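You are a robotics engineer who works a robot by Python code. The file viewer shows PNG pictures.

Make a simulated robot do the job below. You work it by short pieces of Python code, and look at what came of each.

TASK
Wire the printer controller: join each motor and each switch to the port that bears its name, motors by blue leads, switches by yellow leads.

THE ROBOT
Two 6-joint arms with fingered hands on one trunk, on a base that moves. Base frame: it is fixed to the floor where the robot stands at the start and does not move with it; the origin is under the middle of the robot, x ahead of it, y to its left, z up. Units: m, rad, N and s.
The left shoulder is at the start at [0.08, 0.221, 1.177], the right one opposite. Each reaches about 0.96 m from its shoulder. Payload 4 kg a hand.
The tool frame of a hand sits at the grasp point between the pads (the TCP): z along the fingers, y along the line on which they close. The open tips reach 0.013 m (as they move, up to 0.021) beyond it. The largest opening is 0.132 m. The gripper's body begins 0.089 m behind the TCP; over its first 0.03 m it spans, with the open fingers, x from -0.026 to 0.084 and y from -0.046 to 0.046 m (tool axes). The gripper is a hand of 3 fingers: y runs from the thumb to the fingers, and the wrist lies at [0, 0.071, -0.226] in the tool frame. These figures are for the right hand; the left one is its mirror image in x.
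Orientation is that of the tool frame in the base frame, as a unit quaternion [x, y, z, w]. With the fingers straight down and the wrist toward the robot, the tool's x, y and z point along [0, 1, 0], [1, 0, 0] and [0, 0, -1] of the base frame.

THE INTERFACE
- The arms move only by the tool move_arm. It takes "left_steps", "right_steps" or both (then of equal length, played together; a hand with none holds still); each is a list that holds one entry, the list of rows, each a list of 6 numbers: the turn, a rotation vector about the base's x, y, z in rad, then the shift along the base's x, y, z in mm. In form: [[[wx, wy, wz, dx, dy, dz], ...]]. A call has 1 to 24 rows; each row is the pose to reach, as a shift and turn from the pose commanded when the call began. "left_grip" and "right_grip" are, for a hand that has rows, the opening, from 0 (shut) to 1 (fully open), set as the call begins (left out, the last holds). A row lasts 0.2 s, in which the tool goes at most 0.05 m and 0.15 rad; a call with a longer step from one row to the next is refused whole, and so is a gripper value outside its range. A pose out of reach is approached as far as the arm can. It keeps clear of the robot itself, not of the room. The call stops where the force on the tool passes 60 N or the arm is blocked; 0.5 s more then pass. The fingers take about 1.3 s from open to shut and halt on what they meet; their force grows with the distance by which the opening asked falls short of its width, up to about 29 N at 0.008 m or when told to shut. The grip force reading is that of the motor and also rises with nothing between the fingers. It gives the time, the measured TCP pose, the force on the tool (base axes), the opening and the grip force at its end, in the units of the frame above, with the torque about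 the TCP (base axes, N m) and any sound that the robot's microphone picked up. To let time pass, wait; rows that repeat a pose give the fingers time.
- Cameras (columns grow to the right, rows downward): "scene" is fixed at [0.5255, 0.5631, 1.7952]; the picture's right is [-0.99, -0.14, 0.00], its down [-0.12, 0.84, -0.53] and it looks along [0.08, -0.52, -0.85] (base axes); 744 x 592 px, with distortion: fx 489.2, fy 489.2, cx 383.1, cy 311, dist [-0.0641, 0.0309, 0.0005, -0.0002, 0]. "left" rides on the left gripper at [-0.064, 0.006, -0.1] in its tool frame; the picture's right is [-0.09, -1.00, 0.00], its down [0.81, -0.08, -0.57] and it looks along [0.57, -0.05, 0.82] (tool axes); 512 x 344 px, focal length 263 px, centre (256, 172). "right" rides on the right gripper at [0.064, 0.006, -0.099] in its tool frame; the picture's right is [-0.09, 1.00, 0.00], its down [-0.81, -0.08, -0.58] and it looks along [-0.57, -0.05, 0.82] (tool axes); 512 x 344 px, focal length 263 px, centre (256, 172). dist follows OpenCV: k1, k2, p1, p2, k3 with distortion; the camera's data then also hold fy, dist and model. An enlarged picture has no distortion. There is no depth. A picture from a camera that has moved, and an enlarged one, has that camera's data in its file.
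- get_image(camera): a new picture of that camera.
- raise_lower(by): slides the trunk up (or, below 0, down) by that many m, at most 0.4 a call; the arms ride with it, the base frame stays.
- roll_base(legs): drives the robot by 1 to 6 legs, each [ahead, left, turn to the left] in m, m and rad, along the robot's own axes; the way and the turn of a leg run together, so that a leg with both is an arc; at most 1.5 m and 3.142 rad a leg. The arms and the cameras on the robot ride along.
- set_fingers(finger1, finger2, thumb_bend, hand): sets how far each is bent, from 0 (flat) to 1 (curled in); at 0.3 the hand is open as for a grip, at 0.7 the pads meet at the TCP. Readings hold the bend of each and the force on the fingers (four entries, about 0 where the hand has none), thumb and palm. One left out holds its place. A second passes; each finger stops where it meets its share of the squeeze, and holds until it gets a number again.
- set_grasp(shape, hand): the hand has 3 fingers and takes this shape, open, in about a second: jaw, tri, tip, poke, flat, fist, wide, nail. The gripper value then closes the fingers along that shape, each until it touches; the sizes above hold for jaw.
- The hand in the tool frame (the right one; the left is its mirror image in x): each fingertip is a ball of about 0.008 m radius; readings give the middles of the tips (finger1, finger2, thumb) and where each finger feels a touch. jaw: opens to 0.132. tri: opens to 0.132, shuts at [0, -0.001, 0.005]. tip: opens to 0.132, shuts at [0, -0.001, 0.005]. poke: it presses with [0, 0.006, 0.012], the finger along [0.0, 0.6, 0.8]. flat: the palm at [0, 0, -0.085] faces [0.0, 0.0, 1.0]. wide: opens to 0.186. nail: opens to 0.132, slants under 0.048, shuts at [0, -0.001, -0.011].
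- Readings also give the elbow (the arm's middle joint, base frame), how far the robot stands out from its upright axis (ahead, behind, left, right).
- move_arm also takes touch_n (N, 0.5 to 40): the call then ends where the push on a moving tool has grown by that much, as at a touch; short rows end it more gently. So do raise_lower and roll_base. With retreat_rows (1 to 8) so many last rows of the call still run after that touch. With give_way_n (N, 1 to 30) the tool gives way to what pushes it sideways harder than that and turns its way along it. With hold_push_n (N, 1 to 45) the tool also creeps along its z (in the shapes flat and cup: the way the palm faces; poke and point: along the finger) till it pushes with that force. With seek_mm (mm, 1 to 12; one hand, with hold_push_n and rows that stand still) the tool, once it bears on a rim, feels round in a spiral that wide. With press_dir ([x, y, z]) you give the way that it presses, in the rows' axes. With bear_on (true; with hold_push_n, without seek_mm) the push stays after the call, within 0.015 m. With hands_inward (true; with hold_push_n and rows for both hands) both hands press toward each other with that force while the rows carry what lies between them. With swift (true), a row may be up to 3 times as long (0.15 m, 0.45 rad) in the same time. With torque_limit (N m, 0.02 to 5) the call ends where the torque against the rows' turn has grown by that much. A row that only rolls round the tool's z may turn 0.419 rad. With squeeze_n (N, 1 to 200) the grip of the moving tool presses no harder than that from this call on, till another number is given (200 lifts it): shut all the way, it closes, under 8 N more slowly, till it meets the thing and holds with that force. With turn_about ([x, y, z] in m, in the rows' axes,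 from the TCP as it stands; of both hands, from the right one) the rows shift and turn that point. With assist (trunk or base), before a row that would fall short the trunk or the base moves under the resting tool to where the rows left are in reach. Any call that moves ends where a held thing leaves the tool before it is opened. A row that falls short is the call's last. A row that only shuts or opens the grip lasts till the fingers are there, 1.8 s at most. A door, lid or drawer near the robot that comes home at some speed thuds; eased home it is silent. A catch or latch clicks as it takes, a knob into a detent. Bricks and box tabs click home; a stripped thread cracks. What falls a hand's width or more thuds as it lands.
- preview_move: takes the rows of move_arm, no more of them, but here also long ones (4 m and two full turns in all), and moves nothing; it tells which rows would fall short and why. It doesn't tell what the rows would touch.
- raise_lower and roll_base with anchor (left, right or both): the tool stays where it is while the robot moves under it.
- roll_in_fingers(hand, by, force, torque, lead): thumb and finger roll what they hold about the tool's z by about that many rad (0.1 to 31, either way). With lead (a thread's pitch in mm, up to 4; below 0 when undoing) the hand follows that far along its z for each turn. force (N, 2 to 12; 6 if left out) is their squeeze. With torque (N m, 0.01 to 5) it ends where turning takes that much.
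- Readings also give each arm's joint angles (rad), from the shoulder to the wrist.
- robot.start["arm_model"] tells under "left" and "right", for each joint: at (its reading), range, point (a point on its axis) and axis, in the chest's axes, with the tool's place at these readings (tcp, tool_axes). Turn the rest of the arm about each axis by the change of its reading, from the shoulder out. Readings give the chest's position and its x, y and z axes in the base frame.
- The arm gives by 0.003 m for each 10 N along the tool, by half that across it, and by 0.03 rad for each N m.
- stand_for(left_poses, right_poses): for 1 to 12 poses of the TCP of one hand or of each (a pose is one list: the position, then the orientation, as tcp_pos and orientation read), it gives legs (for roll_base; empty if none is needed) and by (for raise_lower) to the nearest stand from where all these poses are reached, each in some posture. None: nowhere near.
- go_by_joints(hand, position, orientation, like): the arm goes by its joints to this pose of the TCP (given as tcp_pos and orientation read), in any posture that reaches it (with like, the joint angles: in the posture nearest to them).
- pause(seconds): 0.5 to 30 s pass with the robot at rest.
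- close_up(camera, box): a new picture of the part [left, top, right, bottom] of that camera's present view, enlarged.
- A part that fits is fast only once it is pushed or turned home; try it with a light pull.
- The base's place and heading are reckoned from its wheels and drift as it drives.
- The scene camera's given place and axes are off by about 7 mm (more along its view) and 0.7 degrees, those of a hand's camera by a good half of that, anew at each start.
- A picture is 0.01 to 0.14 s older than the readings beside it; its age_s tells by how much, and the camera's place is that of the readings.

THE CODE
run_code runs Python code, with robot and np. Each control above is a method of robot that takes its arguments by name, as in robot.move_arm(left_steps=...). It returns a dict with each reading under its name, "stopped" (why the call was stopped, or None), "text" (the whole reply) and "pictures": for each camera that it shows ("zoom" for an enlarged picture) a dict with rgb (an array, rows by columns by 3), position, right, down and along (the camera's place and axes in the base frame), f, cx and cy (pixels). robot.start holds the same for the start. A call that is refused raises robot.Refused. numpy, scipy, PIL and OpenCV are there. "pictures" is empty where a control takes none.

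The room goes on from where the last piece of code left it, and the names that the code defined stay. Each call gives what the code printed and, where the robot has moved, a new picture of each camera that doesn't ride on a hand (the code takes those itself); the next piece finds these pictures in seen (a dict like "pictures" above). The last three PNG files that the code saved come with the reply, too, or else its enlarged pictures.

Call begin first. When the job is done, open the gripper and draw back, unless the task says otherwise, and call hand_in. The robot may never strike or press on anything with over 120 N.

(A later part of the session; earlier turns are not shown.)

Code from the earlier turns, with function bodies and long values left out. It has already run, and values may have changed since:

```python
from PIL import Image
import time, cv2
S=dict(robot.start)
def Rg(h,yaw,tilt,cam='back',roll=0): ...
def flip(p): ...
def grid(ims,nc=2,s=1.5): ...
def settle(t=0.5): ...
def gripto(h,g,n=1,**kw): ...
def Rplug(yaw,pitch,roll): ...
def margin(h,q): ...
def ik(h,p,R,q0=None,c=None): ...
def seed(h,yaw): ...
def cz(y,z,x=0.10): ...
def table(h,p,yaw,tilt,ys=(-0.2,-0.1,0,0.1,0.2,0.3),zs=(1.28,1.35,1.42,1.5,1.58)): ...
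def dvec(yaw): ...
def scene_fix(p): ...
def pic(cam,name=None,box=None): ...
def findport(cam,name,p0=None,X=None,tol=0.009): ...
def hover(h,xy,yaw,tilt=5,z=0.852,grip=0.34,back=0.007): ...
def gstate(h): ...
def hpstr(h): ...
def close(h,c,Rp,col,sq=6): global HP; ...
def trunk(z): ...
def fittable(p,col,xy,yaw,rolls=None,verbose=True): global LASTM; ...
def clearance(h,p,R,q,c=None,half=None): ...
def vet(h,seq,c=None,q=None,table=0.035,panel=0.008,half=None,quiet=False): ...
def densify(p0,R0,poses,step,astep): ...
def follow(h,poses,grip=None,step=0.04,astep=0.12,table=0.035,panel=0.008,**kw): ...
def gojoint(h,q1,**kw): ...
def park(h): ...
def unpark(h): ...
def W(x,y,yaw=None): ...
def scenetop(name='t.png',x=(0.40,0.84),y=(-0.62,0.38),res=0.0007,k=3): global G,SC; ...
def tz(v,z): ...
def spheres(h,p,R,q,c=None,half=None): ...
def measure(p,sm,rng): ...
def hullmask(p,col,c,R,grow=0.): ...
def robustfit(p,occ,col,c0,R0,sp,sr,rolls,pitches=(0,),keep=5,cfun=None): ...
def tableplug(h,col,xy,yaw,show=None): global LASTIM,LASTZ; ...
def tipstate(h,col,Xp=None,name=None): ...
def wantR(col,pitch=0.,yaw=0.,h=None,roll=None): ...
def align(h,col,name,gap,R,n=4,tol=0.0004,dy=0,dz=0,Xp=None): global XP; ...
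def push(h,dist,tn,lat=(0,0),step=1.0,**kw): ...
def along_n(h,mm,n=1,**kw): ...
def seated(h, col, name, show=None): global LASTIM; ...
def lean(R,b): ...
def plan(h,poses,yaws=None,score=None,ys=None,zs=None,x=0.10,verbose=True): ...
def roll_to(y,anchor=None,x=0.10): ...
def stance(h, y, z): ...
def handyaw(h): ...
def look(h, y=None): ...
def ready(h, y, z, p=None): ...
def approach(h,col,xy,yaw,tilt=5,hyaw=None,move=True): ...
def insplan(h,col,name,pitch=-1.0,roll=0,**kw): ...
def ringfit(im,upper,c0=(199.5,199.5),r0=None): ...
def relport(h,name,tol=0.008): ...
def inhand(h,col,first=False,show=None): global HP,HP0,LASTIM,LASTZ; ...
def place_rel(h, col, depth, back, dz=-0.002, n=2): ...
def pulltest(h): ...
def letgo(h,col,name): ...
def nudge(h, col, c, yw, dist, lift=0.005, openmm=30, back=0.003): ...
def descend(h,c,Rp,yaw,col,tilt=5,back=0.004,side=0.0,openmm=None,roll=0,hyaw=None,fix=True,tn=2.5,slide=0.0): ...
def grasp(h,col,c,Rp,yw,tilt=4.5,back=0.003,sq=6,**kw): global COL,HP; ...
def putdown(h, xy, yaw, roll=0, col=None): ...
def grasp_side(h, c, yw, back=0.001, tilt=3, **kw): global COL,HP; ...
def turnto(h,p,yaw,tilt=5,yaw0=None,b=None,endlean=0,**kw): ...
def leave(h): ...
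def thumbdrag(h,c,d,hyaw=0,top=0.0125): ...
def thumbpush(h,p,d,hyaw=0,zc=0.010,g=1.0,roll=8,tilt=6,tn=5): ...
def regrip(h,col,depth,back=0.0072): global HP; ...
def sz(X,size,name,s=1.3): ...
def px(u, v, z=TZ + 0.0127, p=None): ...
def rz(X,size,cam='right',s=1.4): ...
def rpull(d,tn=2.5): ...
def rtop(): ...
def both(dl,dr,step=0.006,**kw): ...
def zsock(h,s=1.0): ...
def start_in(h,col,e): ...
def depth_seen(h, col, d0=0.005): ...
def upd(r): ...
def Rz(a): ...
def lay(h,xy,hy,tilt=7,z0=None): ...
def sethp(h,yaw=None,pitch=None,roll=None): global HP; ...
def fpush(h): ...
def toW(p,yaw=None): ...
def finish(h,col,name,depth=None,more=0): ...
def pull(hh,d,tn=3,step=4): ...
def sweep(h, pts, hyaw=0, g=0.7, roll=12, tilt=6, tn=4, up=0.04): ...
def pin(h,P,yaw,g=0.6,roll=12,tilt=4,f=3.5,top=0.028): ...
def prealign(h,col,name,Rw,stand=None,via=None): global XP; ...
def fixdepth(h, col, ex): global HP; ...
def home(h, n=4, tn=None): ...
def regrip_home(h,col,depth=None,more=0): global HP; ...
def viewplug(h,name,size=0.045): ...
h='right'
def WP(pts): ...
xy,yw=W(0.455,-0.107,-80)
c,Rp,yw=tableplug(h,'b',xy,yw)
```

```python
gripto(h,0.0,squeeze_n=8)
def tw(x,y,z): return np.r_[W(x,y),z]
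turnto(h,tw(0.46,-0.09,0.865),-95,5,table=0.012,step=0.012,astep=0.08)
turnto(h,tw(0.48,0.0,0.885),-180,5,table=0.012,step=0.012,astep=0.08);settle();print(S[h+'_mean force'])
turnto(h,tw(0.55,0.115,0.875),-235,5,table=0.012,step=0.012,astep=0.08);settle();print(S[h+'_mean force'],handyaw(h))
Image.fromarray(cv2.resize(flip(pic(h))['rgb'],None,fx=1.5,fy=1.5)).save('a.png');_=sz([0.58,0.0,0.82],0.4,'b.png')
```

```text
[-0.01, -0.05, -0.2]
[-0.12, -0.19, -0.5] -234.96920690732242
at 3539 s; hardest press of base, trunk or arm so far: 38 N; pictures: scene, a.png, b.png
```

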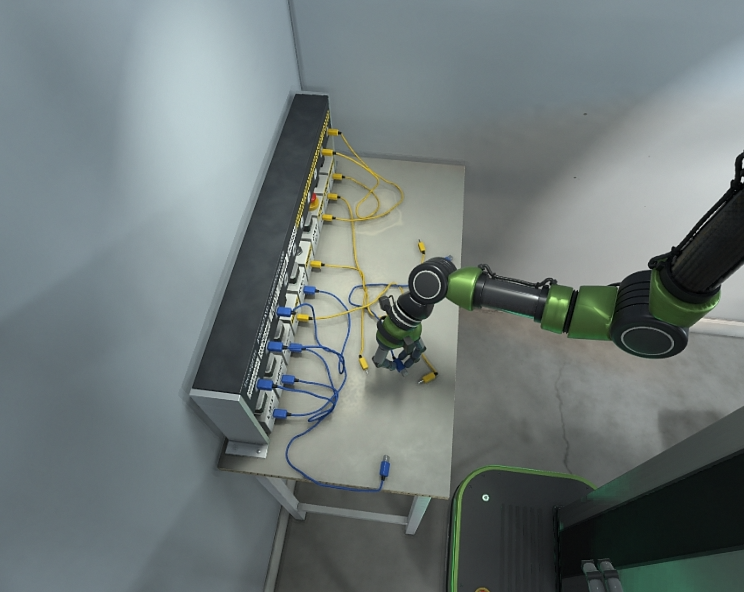

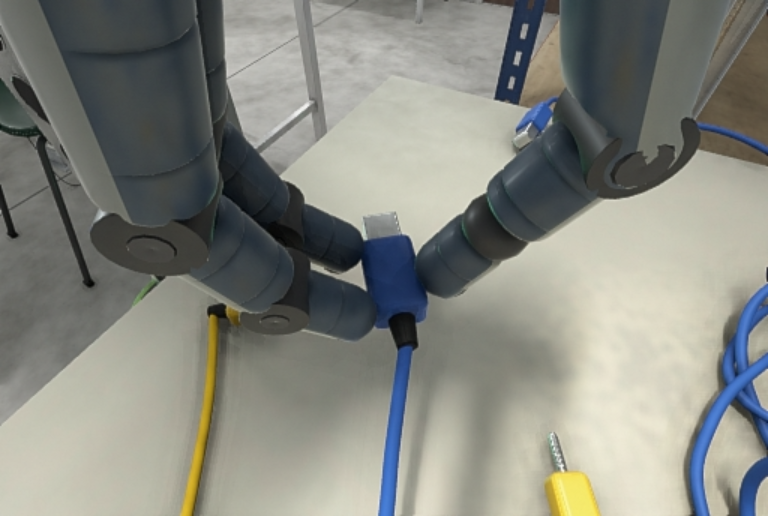

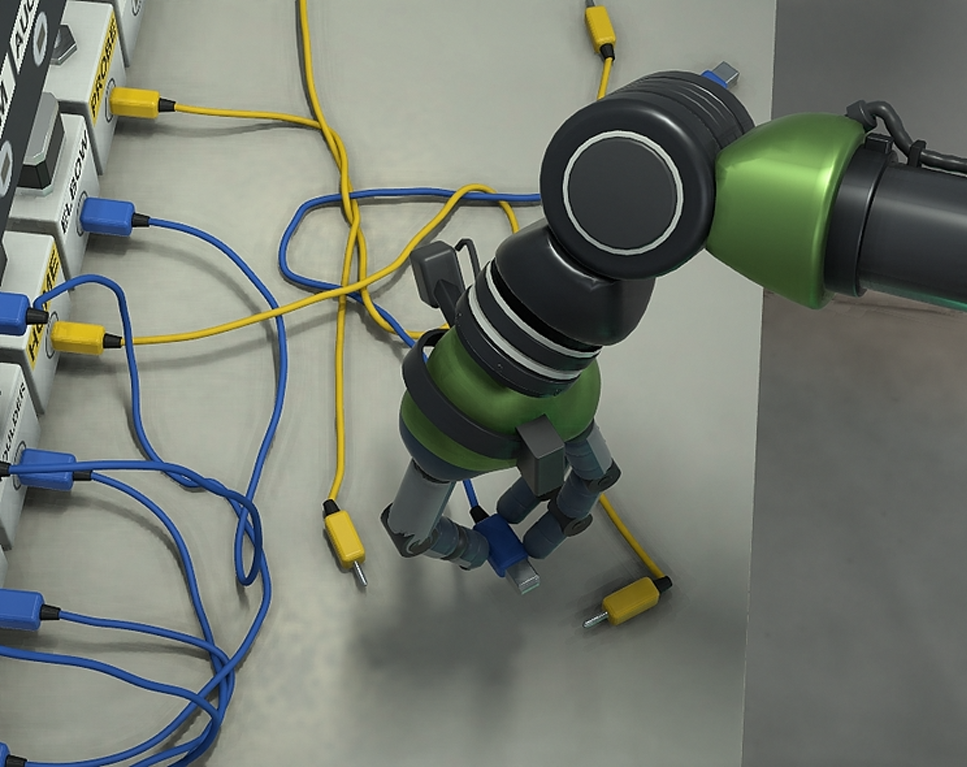

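```python
c,Rp,yw=putdown(h,W(0.583,0.158),-240,col='b')
turnto(h,tw(0.55,0.12,0.93),-225,5)
turnto(h,tw(0.50,-0.05,0.93),-150,5,endlean=20)
turnto(h,tw(0.55,-0.25,0.97),-60,5,endlean=15)
scenetop('top.png',x=(0.40,0.84),y=(-0.45,0.38),res=0.0006)
```

```text
table fit q 0.74 out 0.000 [0.5923 0.1475 0.809 ] yaw,pitch(down),roll [106.1   3.2  -3.6]
at 3562 s; hardest press of base, trunk or arm so far: 38 N; pictures: scene, top.png
```

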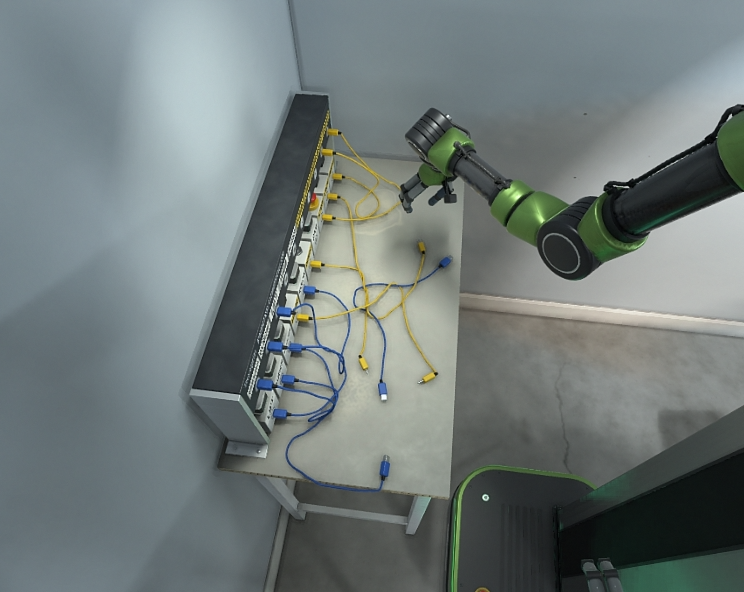

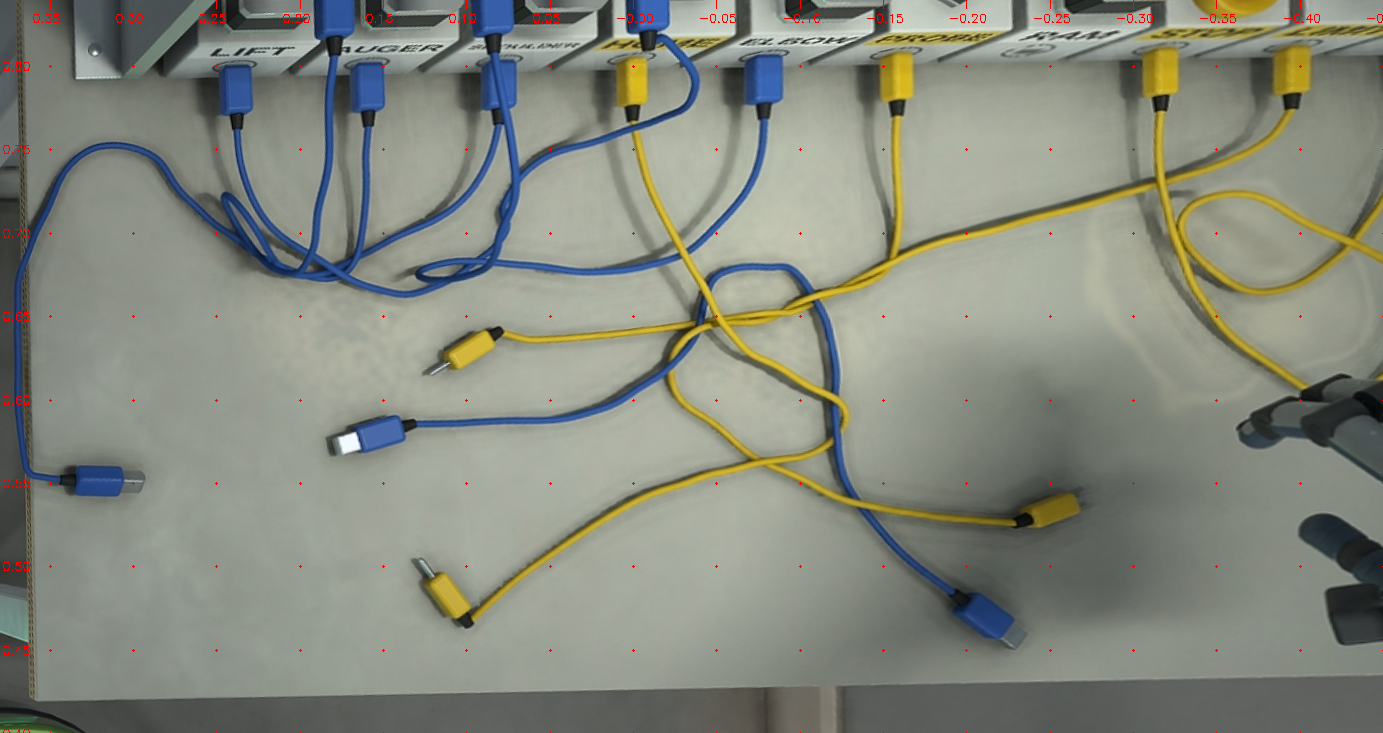

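```python
xy,yw=W(0.535,-0.252,-72)
for z in (0.815,0.855): table('right',np.r_[xy,z],yw,5,ys=(0,0.1,0.2,0.25,0.3,0.36),zs=(1.5,1.54,1.58))
table('right',tw(0.472,-0.075,0.815),-225,5,ys=(0,0.1,0.2,0.25,0.3,0.36),zs=(1.5,1.54,1.58))
table('right',tw(0.47,-0.2,0.87),-130,5,ys=(0,0.1,0.2,0.25,0.3,0.36),zs=(1.5,1.54,1.58))
table('right',tw(0.47,-0.21,0.815),-130,5,ys=(0,0.1,0.2,0.25,0.3,0.36),zs=(1.5,1.54,1.58))
```

```text
right [ 0.545 -0.256  0.815] -72.08606044134669 5   y: (0, 0.1, 0.2, 0.25, 0.3, 0.36)
1.5    -   0.06  0.19  0.27  0.37    - 
1.54  0.10  0.19  0.32  0.35    -     - 
1.58  0.26  0.35  0.11    -     -     - 
right [ 0.545 -0.256  0.855] -72.08606044134669 5   y: (0, 0.1, 0.2, 0.25, 0.3, 0.36)
1.5    -     -   0.07  0.14  0.23  0.36
1.54    -   0.06  0.19  0.27  0.37    - 
1.58  0.10  0.19  0.32  0.35    -     - 
right [ 0.482 -0.079  0.815] -225 5   y: (0, 0.1, 0.2, 0.25, 0.3, 0.36)
1.5  0.54  0.88  0.71  0.61  0.53  0.47
1.54  0.62  0.83  0.80  0.70  0.63  0.57
1.58  0.53  0.74  0.89  0.80  0.73  0.68
right [ 0.48  -0.204  0.87 ] -130 5   y: (0, 0.1, 0.2, 0.25, 0.3, 0.36)
1.5    -     -     -     -     -     - 
1.54    -     -     -     -     -   0.03
1.58  0.06    -     -   0.03  0.09  0.16
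right [ 0.48  -0.214  0.815] -130 5   y: (0, 0.1, 0.2, 0.25, 0.3, 0.36)
1.5    -     -     -     -   0.00  0.12
1.54  0.09  0.04  0.05  0.10  0.18    - 
1.58  0.23  0.18  0.22  0.26    -     -
at 3562 s; hardest press of base, trunk or arm so far: 38 N; pictures: none, as the robot has not moved
```

```python
roll_to(0.24,h)
xy,yw=W(0.535,-0.252,-72)
turnto(h,np.r_[xy,0.87],yw,5);trunk(1.555);settle()
follow(h,[(np.r_[xy,0.855]-0.003*dvec(yw),Rg(h,yw,5))],table=0.02,panel=0.003);settle()
c,Rp,yw=tableplug(h,'y',xy,yw)
Image.fromarray(grid([cv2.resize(flip(pic(h))['rgb'],None,fx=1.5,fy=1.5),LASTIM],2,1)).save('a.png')
```

```text
table fit q 0.78 out 0.000 [ 0.5452 -0.2536  0.8088] yaw,pitch(down),roll [-69.2  -0.3   6.6]
at 3569 s; hardest press of base, trunk or arm so far: 38 N; pictures: scene, a.png
```

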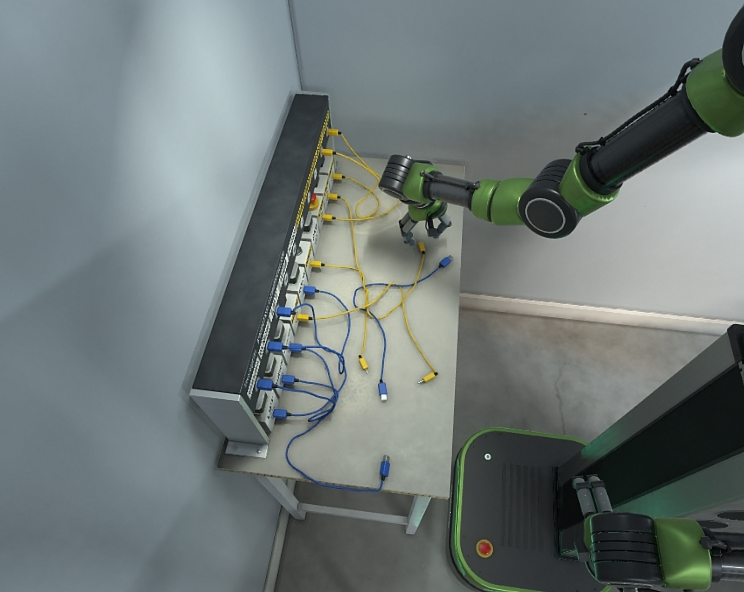

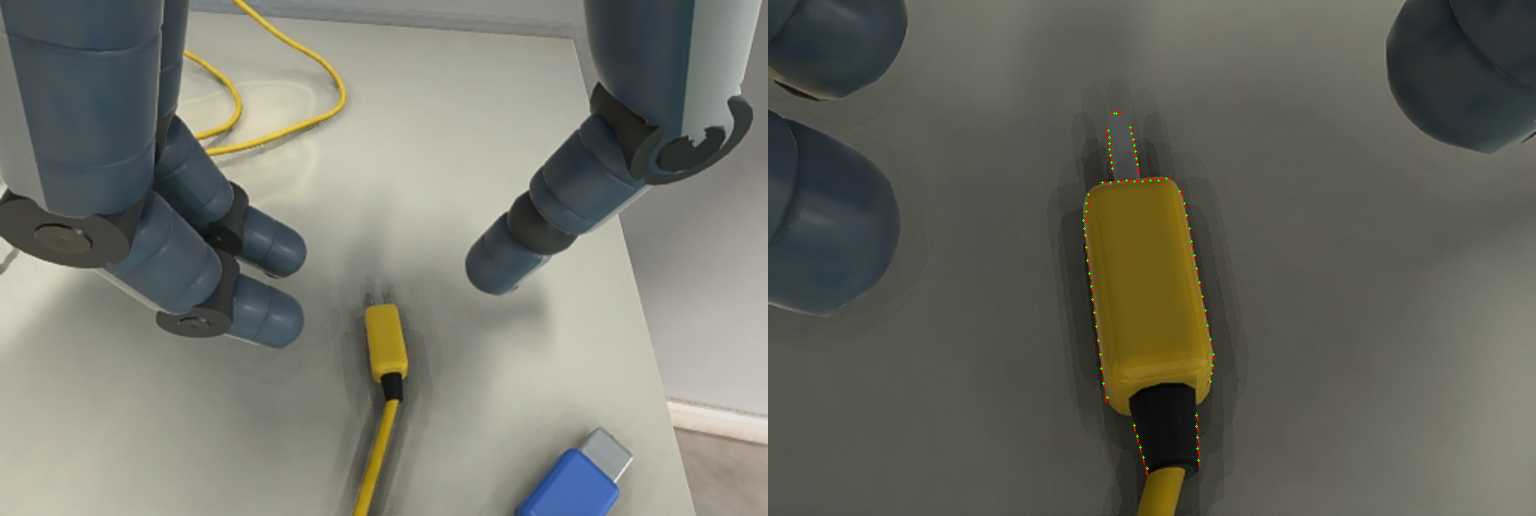

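```python
col='y'
r=upd(robot.raise_lower(by=-0.02,anchor=h));settle()
grasp(h,'y',c,Rplug(np.radians(yw),0,0),yw,back=0.003,tilt=4.5)
gripto(h,0.0,squeeze_n=8)
follow(h,[(tw(0.53,-0.245,0.85),Rg(h,-72,5))],table=0.012,step=0.012);stance(h,0.24,1.58)
turnto(h,tw(0.48,-0.20,0.87),-125,5,table=0.012,step=0.012,astep=0.08,endlean=12)
turnto(h,tw(0.455,-0.09,0.875),-190,5,table=0.012,step=0.012,astep=0.08);settle();print(S[h+'_mean force'])
turnto(h,tw(0.462,0.0,0.86),-238,5,table=0.012,step=0.012,astep=0.08);settle();print(S[h+'_mean force'],handyaw(h))
Image.fromarray(cv2.resize(flip(pic(h))['rgb'],None,fx=1.5,fy=1.5)).save('b.png')
```

```text
down: err [ 0.3 -0.2] z-TZ 13.3 F [0.11, 0.2, -0.14] [0.1, 0.0, 0.0, 0.1, 0.0, 0.0] touched
t 3588.1 w 0.0099 ff [3.1, 2.6, 0.1, 0.1, 5.7, 0.0] tips [[0.0125, 0.013, 0.0044], [-0.0121, 0.0129, 0.0045], [0.0004, -0.0135, 0.0042]] touch [[0.0104, 0.0068, 0.0049], [-0.0102, 0.0067, 0.0055], [0.0004, -0.0058, 0.0047]]
q 0.72 out 0.000 in hand: fwd,left,up [ 1.5 -0.  -7. ] yaw 0.0 pitch(down) 4.2 roll 3.1
[-0.2, 0.3, 0.06]
[-0.12, -0.22, 0.16] -237.80419249519917
at 3603 s; hardest press of base, trunk or arm so far: 38 N; pictures: scene, a.png, b.png
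```

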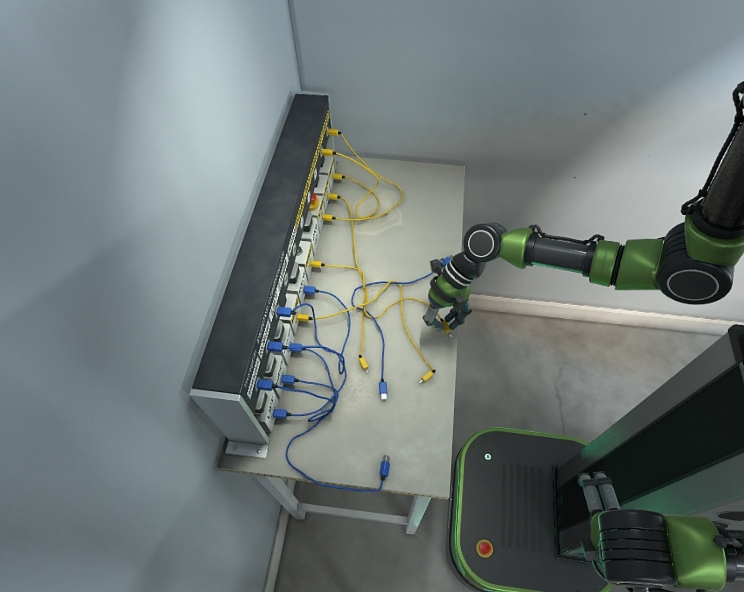

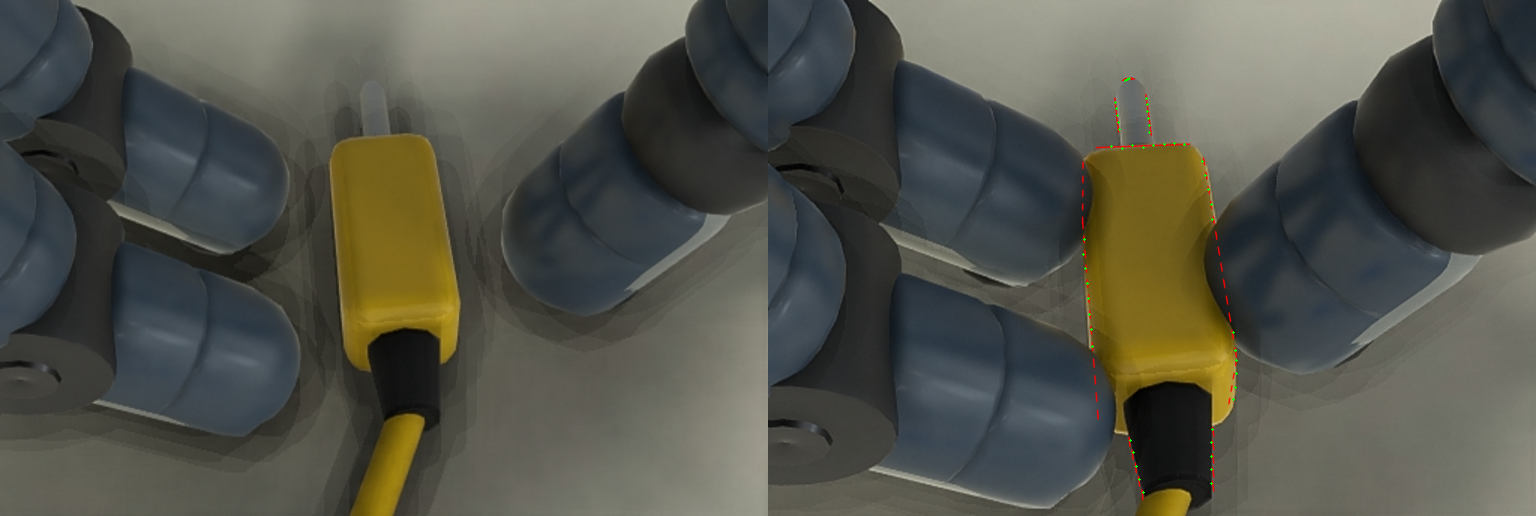

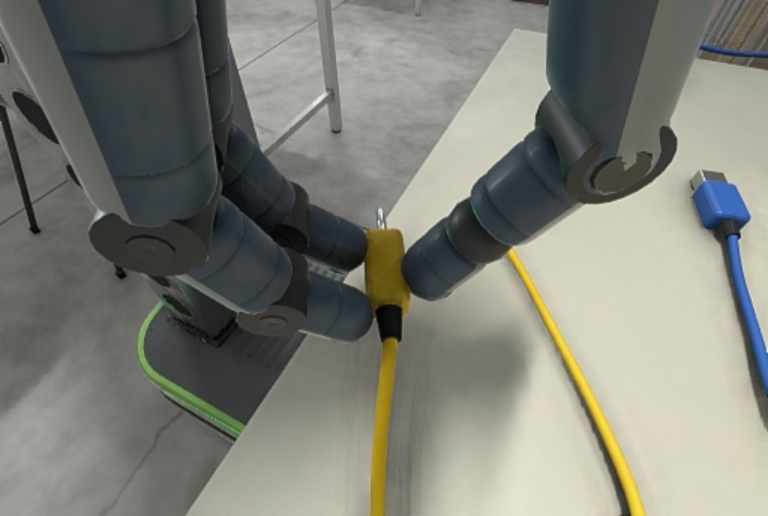

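```python
c,Rp,yw=putdown(h,W(0.478,0.015),-243,col='y')
turnto(h,tw(0.48,0.0,0.92),-225,5)
turnto(h,tw(0.50,-0.25,0.93),-130,5,endlean=25)
scenetop('top.png',x=(0.40,0.84),y=(-0.45,0.38),res=0.0006)
```

```text
table fit q 0.77 out 0.000 [0.4875 0.017  0.8087] yaw,pitch(down),roll [94.   0.7 -5. ]
at 3620 s; hardest press of base, trunk or arm so far: 38 N; pictures: scene, top.png
```

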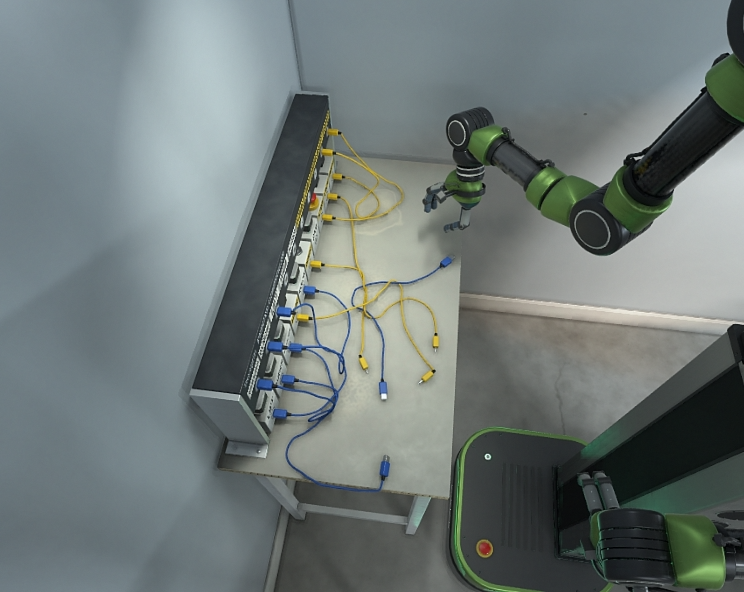

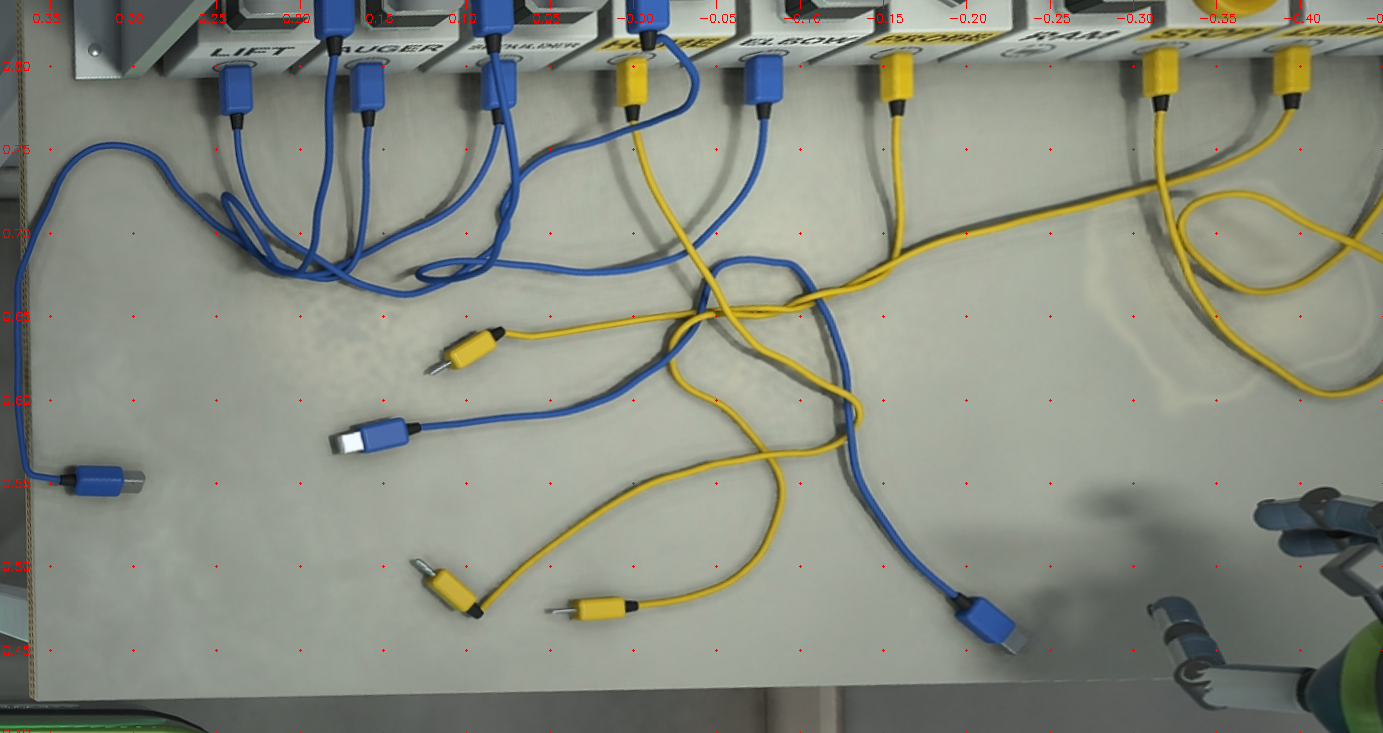

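```python
xy,yw=W(0.467,-0.212,-130)
turnto(h,np.r_[xy,0.865],yw,5,endlean=5)
follow(h,[(np.r_[xy,0.852]-0.003*dvec(yw),Rg(h,yw,5))],table=0.02,panel=0.003);settle()
c,Rp,yw=tableplug(h,'b',xy,yw)
Image.fromarray(grid([cv2.resize(flip(pic(h))['rgb'],None,fx=1.5,fy=1.5),LASTIM],2,1)).save('a.png')
```

```text
table fit q 0.70 out 0.000 [ 0.4796 -0.2138  0.8095] yaw,pitch(down),roll [-129.     1.6    4.9]
at 3622 s; hardest press of base, trunk or arm so far: 38 N; pictures: scene, a.png
```

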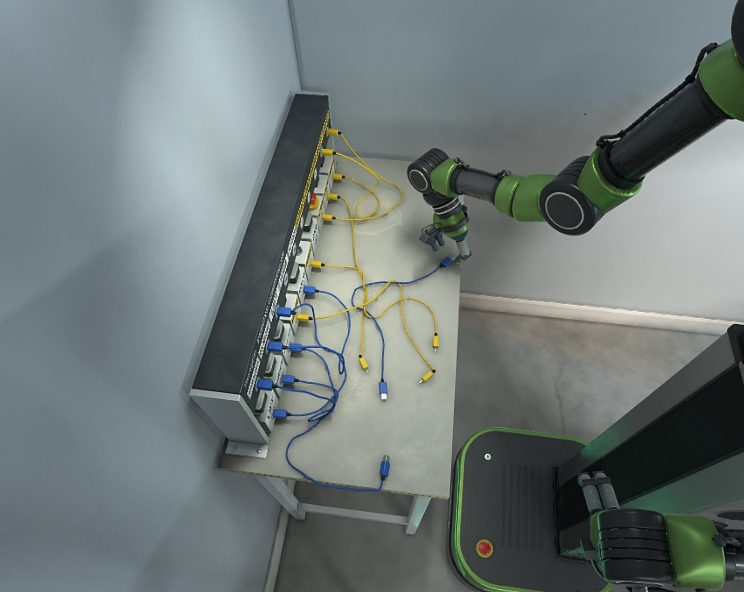

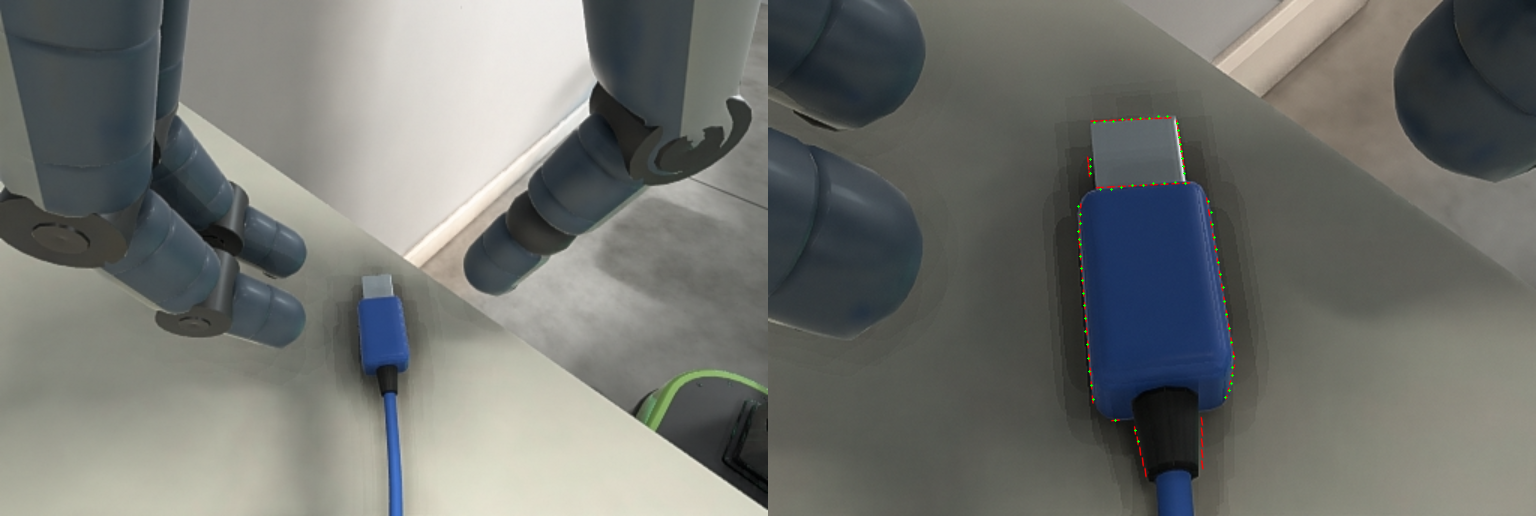

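```python
col='b'
r=upd(robot.raise_lower(by=-0.008,anchor=h));settle()
grasp(h,'b',c,Rplug(np.radians(yw),0,0),yw,back=0.003,tilt=4.5)
gripto(h,0.0,squeeze_n=8);stance(h,0.24,1.58)
turnto(h,tw(0.455,-0.16,0.855),-160,5,table=0.012,step=0.012,astep=0.08)
turnto(h,tw(0.46,-0.06,0.858),-200,5,table=0.012,step=0.012,astep=0.08);settle();print(S[h+'_mean force'])
turnto(h,tw(0.545,0.06,0.855),-238,5,table=0.012,step=0.012,astep=0.08);settle();print(S[h+'_mean force'],handyaw(h))
Image.fromarray(cv2.resize(flip(pic(h))['rgb'],None,fx=1.5,fy=1.5)).save('b.png')
```

```text
down: err [ 0.9 -0.5] z-TZ 12.5 F [-0.26, -0.33, 0.23] [0.1, 0.1, 0.0, 0.1, 0.0, 0.0] touched
t 3637.6 w 0.0127 ff [2.7, 3.2, 0.0, 0.0, 6.1, 0.0] tips [[0.0115, 0.0152, 0.0053], [-0.0106, 0.0147, 0.004], [0.0012, -0.015, 0.0043]] touch [[0.0087, 0.0102, 0.0049], [-0.0109, 0.0073, 0.0049], [0.0006, -0.0085, 0.0038]]
q 0.65 out 0.000 in hand: fwd,left,up [ 0.9 -0.2 -5.9] yaw -3.1 pitch(down) 4.0 roll -2.2
[-0.43, 0.14, -0.13]
[-0.05, 0.23, -0.39] -237.9764893557175
at 3649 s; hardest press of base, trunk or arm so far: 38 N; pictures: scene, a.png, b.png
```

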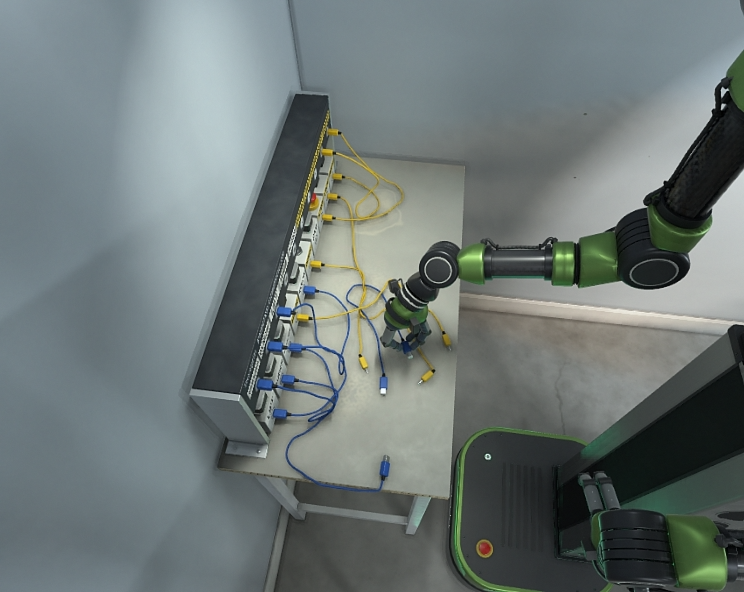

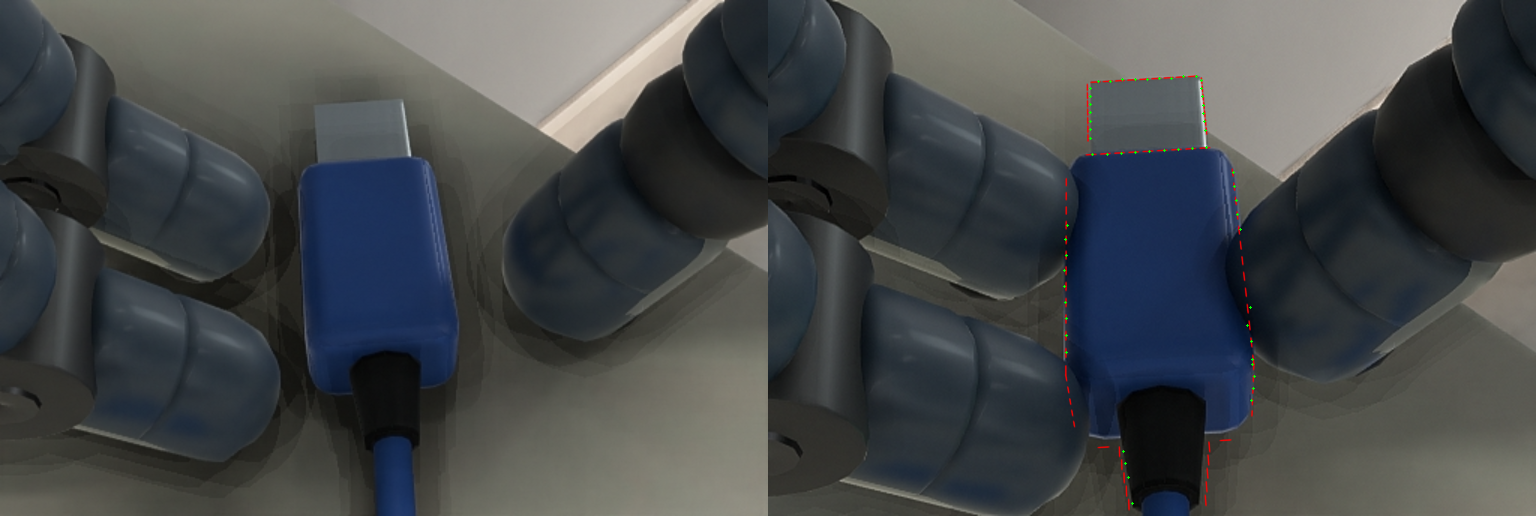

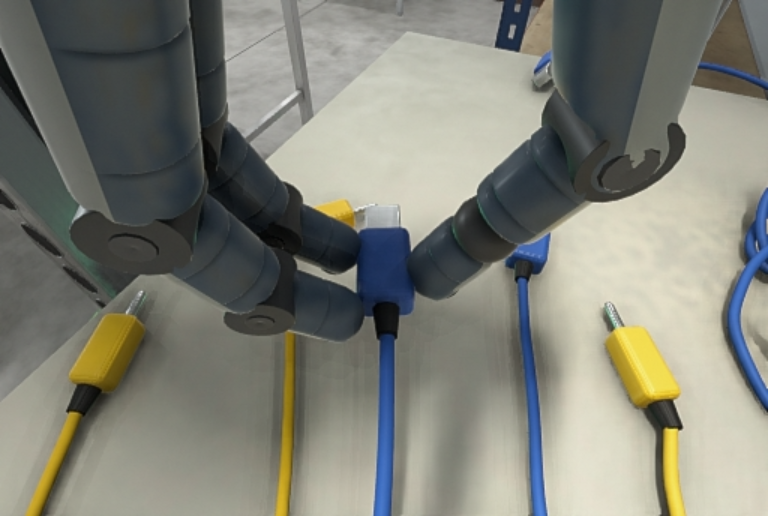

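```python
c,Rp,yw=putdown(h,W(0.548,0.065),-242,col='b')
turnto(h,tw(0.53,0.05,0.92),-225,5)
turnto(h,tw(0.50,-0.25,0.93),-130,5,endlean=25)
scenetop('top.png',x=(0.40,0.84),y=(-0.30,0.25),res=0.0004)
```

```text
table fit q 0.75 out 0.001 [0.5583 0.0629 0.8092] yaw,pitch(down),roll [109.1   2.8  -1.9]
at 3666 s; hardest press of base, trunk or arm so far: 38 N; pictures: scene, top.png
```

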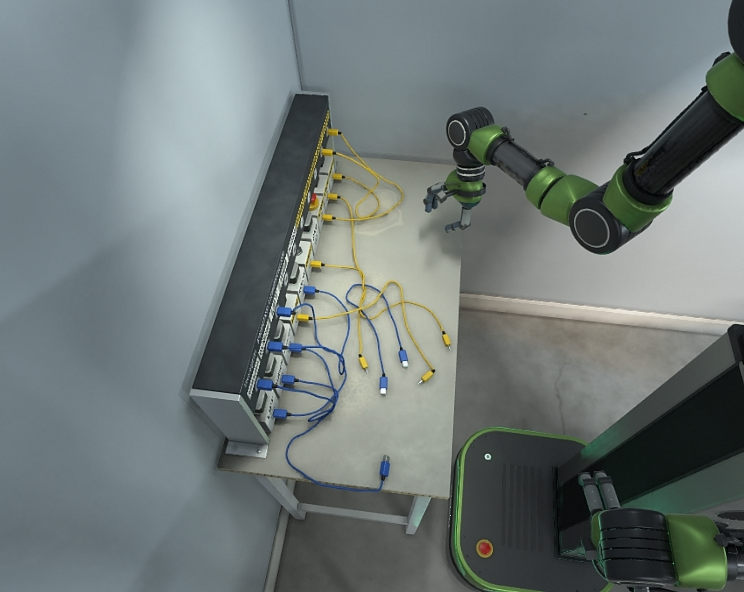

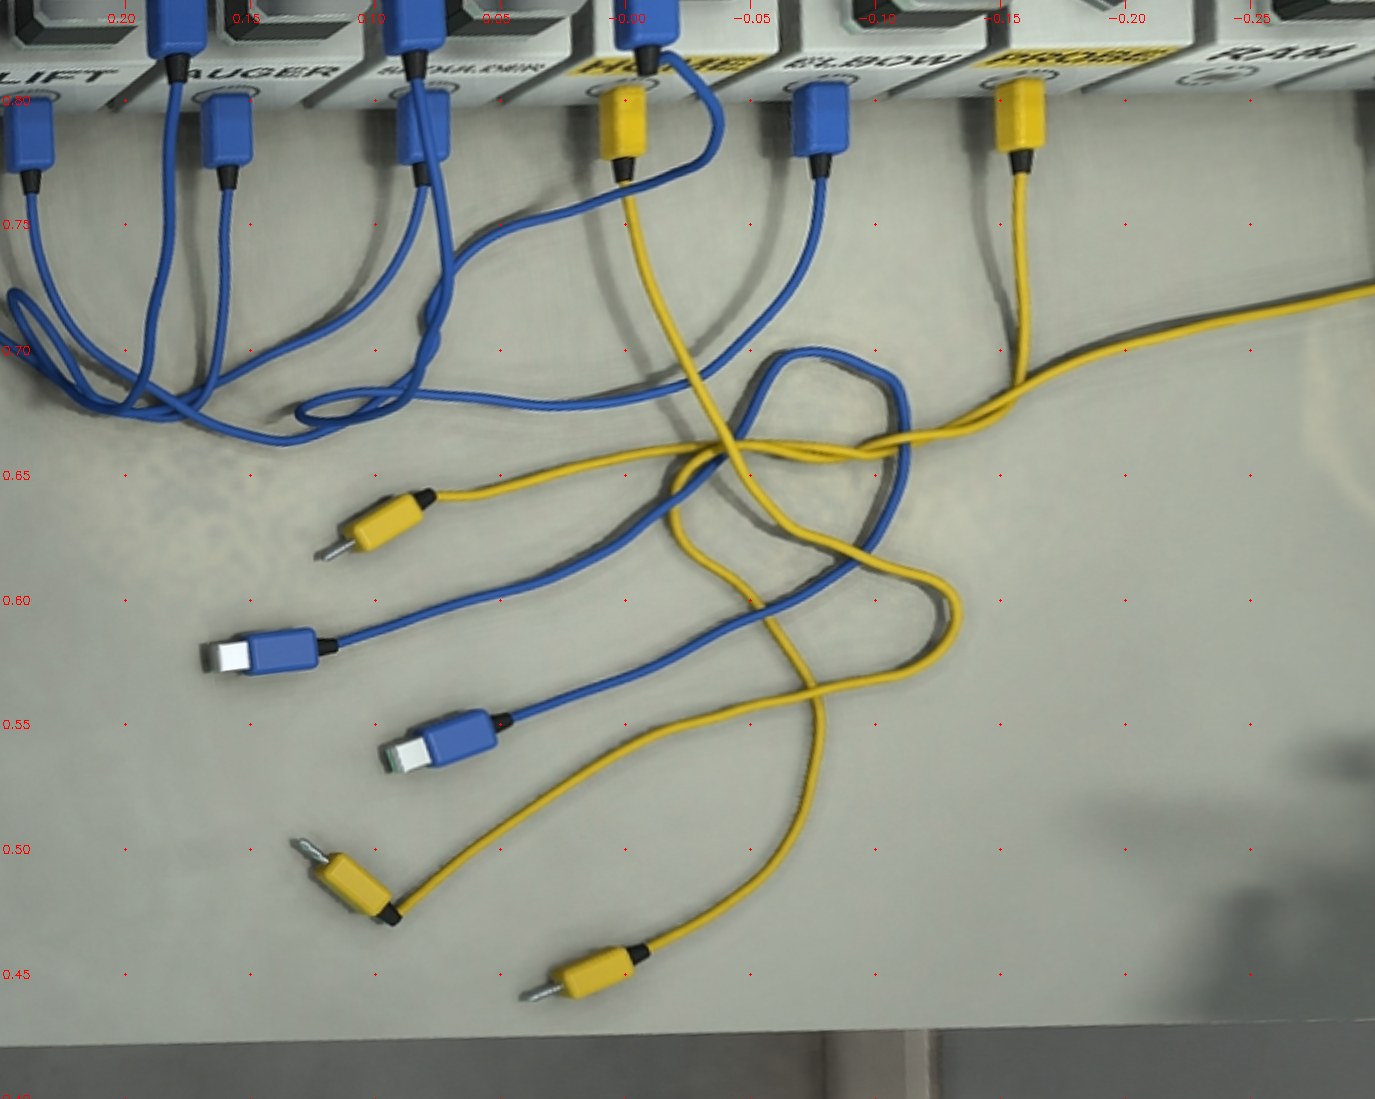

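```python
def tb(h,p,yaw,b,ys=(0.1,0.2,0.3,0.36),z=1.58,bx=0.10):
    row=[]
    for y in ys:
        q,e=ik(h,np.array(p),lean(Rg(h,yaw,3),b),seed(h,yaw),cz(y,z,bx));row.append('%5.2f'%margin(h,q) if e<1e-3 else '  -  ')
    print(np.round(p,3),yaw,b,*row)
tb(h,[0.497,0.105,0.815],51,0)
for b in (15,30): tb(h,[0.51,0.0,1.05],51,b)
for b in (25,40): tb(h,[0.53,0.0,1.21],51,b);tb(h,[0.56,0.26,1.14],60,b)
tb(h,[0.60,0.27,0.97],70,10);tb(h,[0.49,0.25,0.815],85,0)
turnto(h,tw(0.55,-0.1,0.95),-30,5,endlean=10)
xy,yw=W(0.487,0.107,51)
turnto(h,np.r_[xy,0.89],yw,5)
follow(h,[(np.r_[xy,0.855]-0.003*dvec(yw),Rg(h,yw,5))],table=0.02,panel=0.003);settle()
c,Rp,yw=tableplug(h,'y',xy,yw)
Image.fromarray(grid([cv2.resize(flip(pic(h))['rgb'],None,fx=1.5,fy=1.5),LASTIM],2,1)).save('a.png')
```

```text
[0.497 0.105 0.815] 51 0  0.79  0.88  0.67  0.53
[0.51 0.   1.05] 51 15  0.46  0.38  0.37  0.18
[0.51 0.   1.05] 51 30  0.50  0.41  0.31   -  
[0.53 0.   1.21] 51 25  0.13  0.02  0.01  0.06
[0.56 0.26 1.14] 60 25  0.42  0.50  0.40  0.32
[0.53 0.   1.21] 51 40  0.15  0.04  0.04  0.08
[0.56 0.26 1.14] 60 40  0.51  0.60  0.45  0.36
[0.6  0.27 0.97] 70 10  0.80  0.85  0.90  0.81
[0.49  0.25  0.815] 85 0  0.44  0.67  0.54  0.44
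table fit q 0.62 out 0.000 [0.4974 0.1038 0.8086] yaw,pitch(down),roll [49.5 -0.7  6.9]
at 3675 s; hardest press of base, trunk or arm so far: 38 N; pictures: scene, a.png
```

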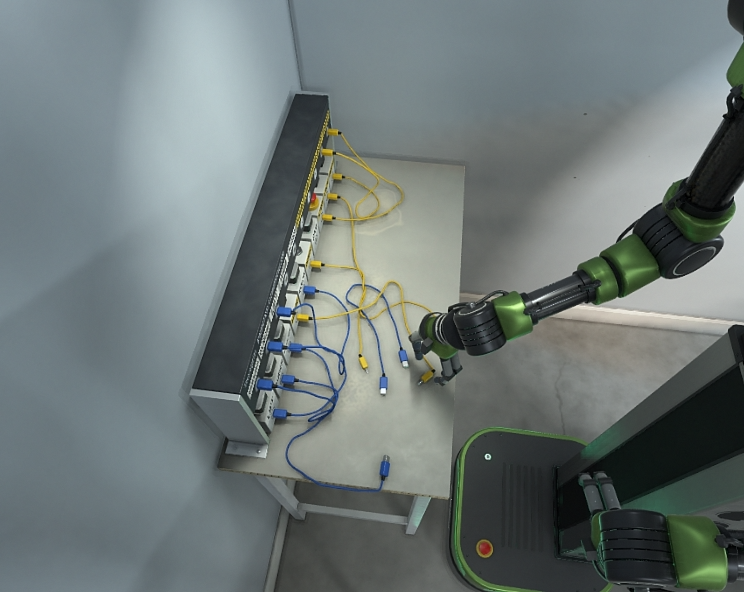

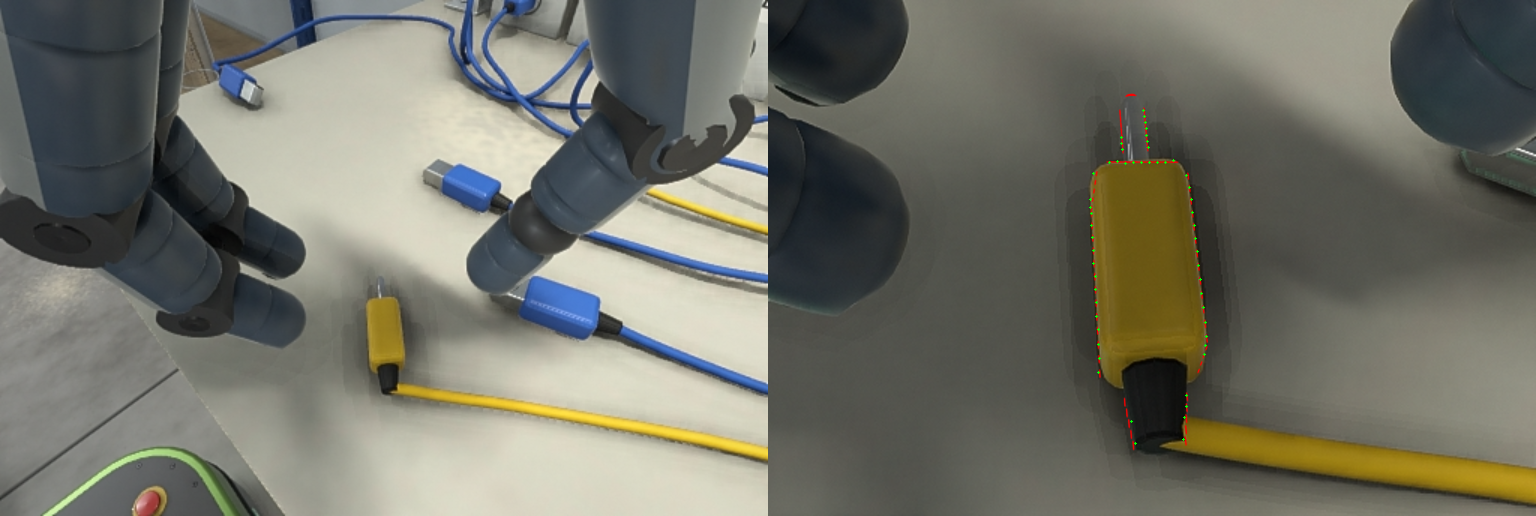

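```python
col='y'
grasp(h,'y',c,Rplug(np.radians(yw),0,0),yw,back=0.003,tilt=4.5)
gripto(h,0.0,squeeze_n=9)
follow(h,[([0.50,0.07,0.89],Rg(h,50,5)),([0.51,0.0,1.0],lean(Rg(h,50,3),12)),([0.52,0.0,1.08],lean(Rg(h,50,3),20))],table=0.01,step=0.012);settle();print(S[h+'_mean force'])
follow(h,[([0.545,0.04,1.17],lean(Rg(h,50,3),30))],table=0.01,step=0.008,touch_n=3);settle();print(S[h+'_mean force'])
_=sz([0.6,0.0,0.88],0.5,'b.png')
```

```text
down: err [ 0.1 -0.2] z-TZ 13.5 F [-0.46, -0.35, 2.67] [2.5, 0.0, 0.1, 0.1, 0.1, 0.0] touched
t 3689.8 w 0.0095 ff [2.9, 2.8, 0.1, 0.0, 5.9, 0.0] tips [[0.0111, 0.0135, 0.0046], [-0.0119, 0.0136, 0.0054], [0.0003, -0.012, 0.0047]] touch [[0.0104, 0.0082, 0.0053], [-0.0111, 0.0071, 0.0055], [0.0, -0.0059, 0.0041]]
q 0.71 out 0.000 in hand: fwd,left,up [ 1.8  0.3 -7.3] yaw -1.7 pitch(down) 2.9 roll 4.5
[-0.02, -0.23, -0.03]
[-0.15, -0.59, 0.06]
at 3701 s; hardest press of base, trunk or arm so far: 38 N; pictures: scene, a.png, b.png
```

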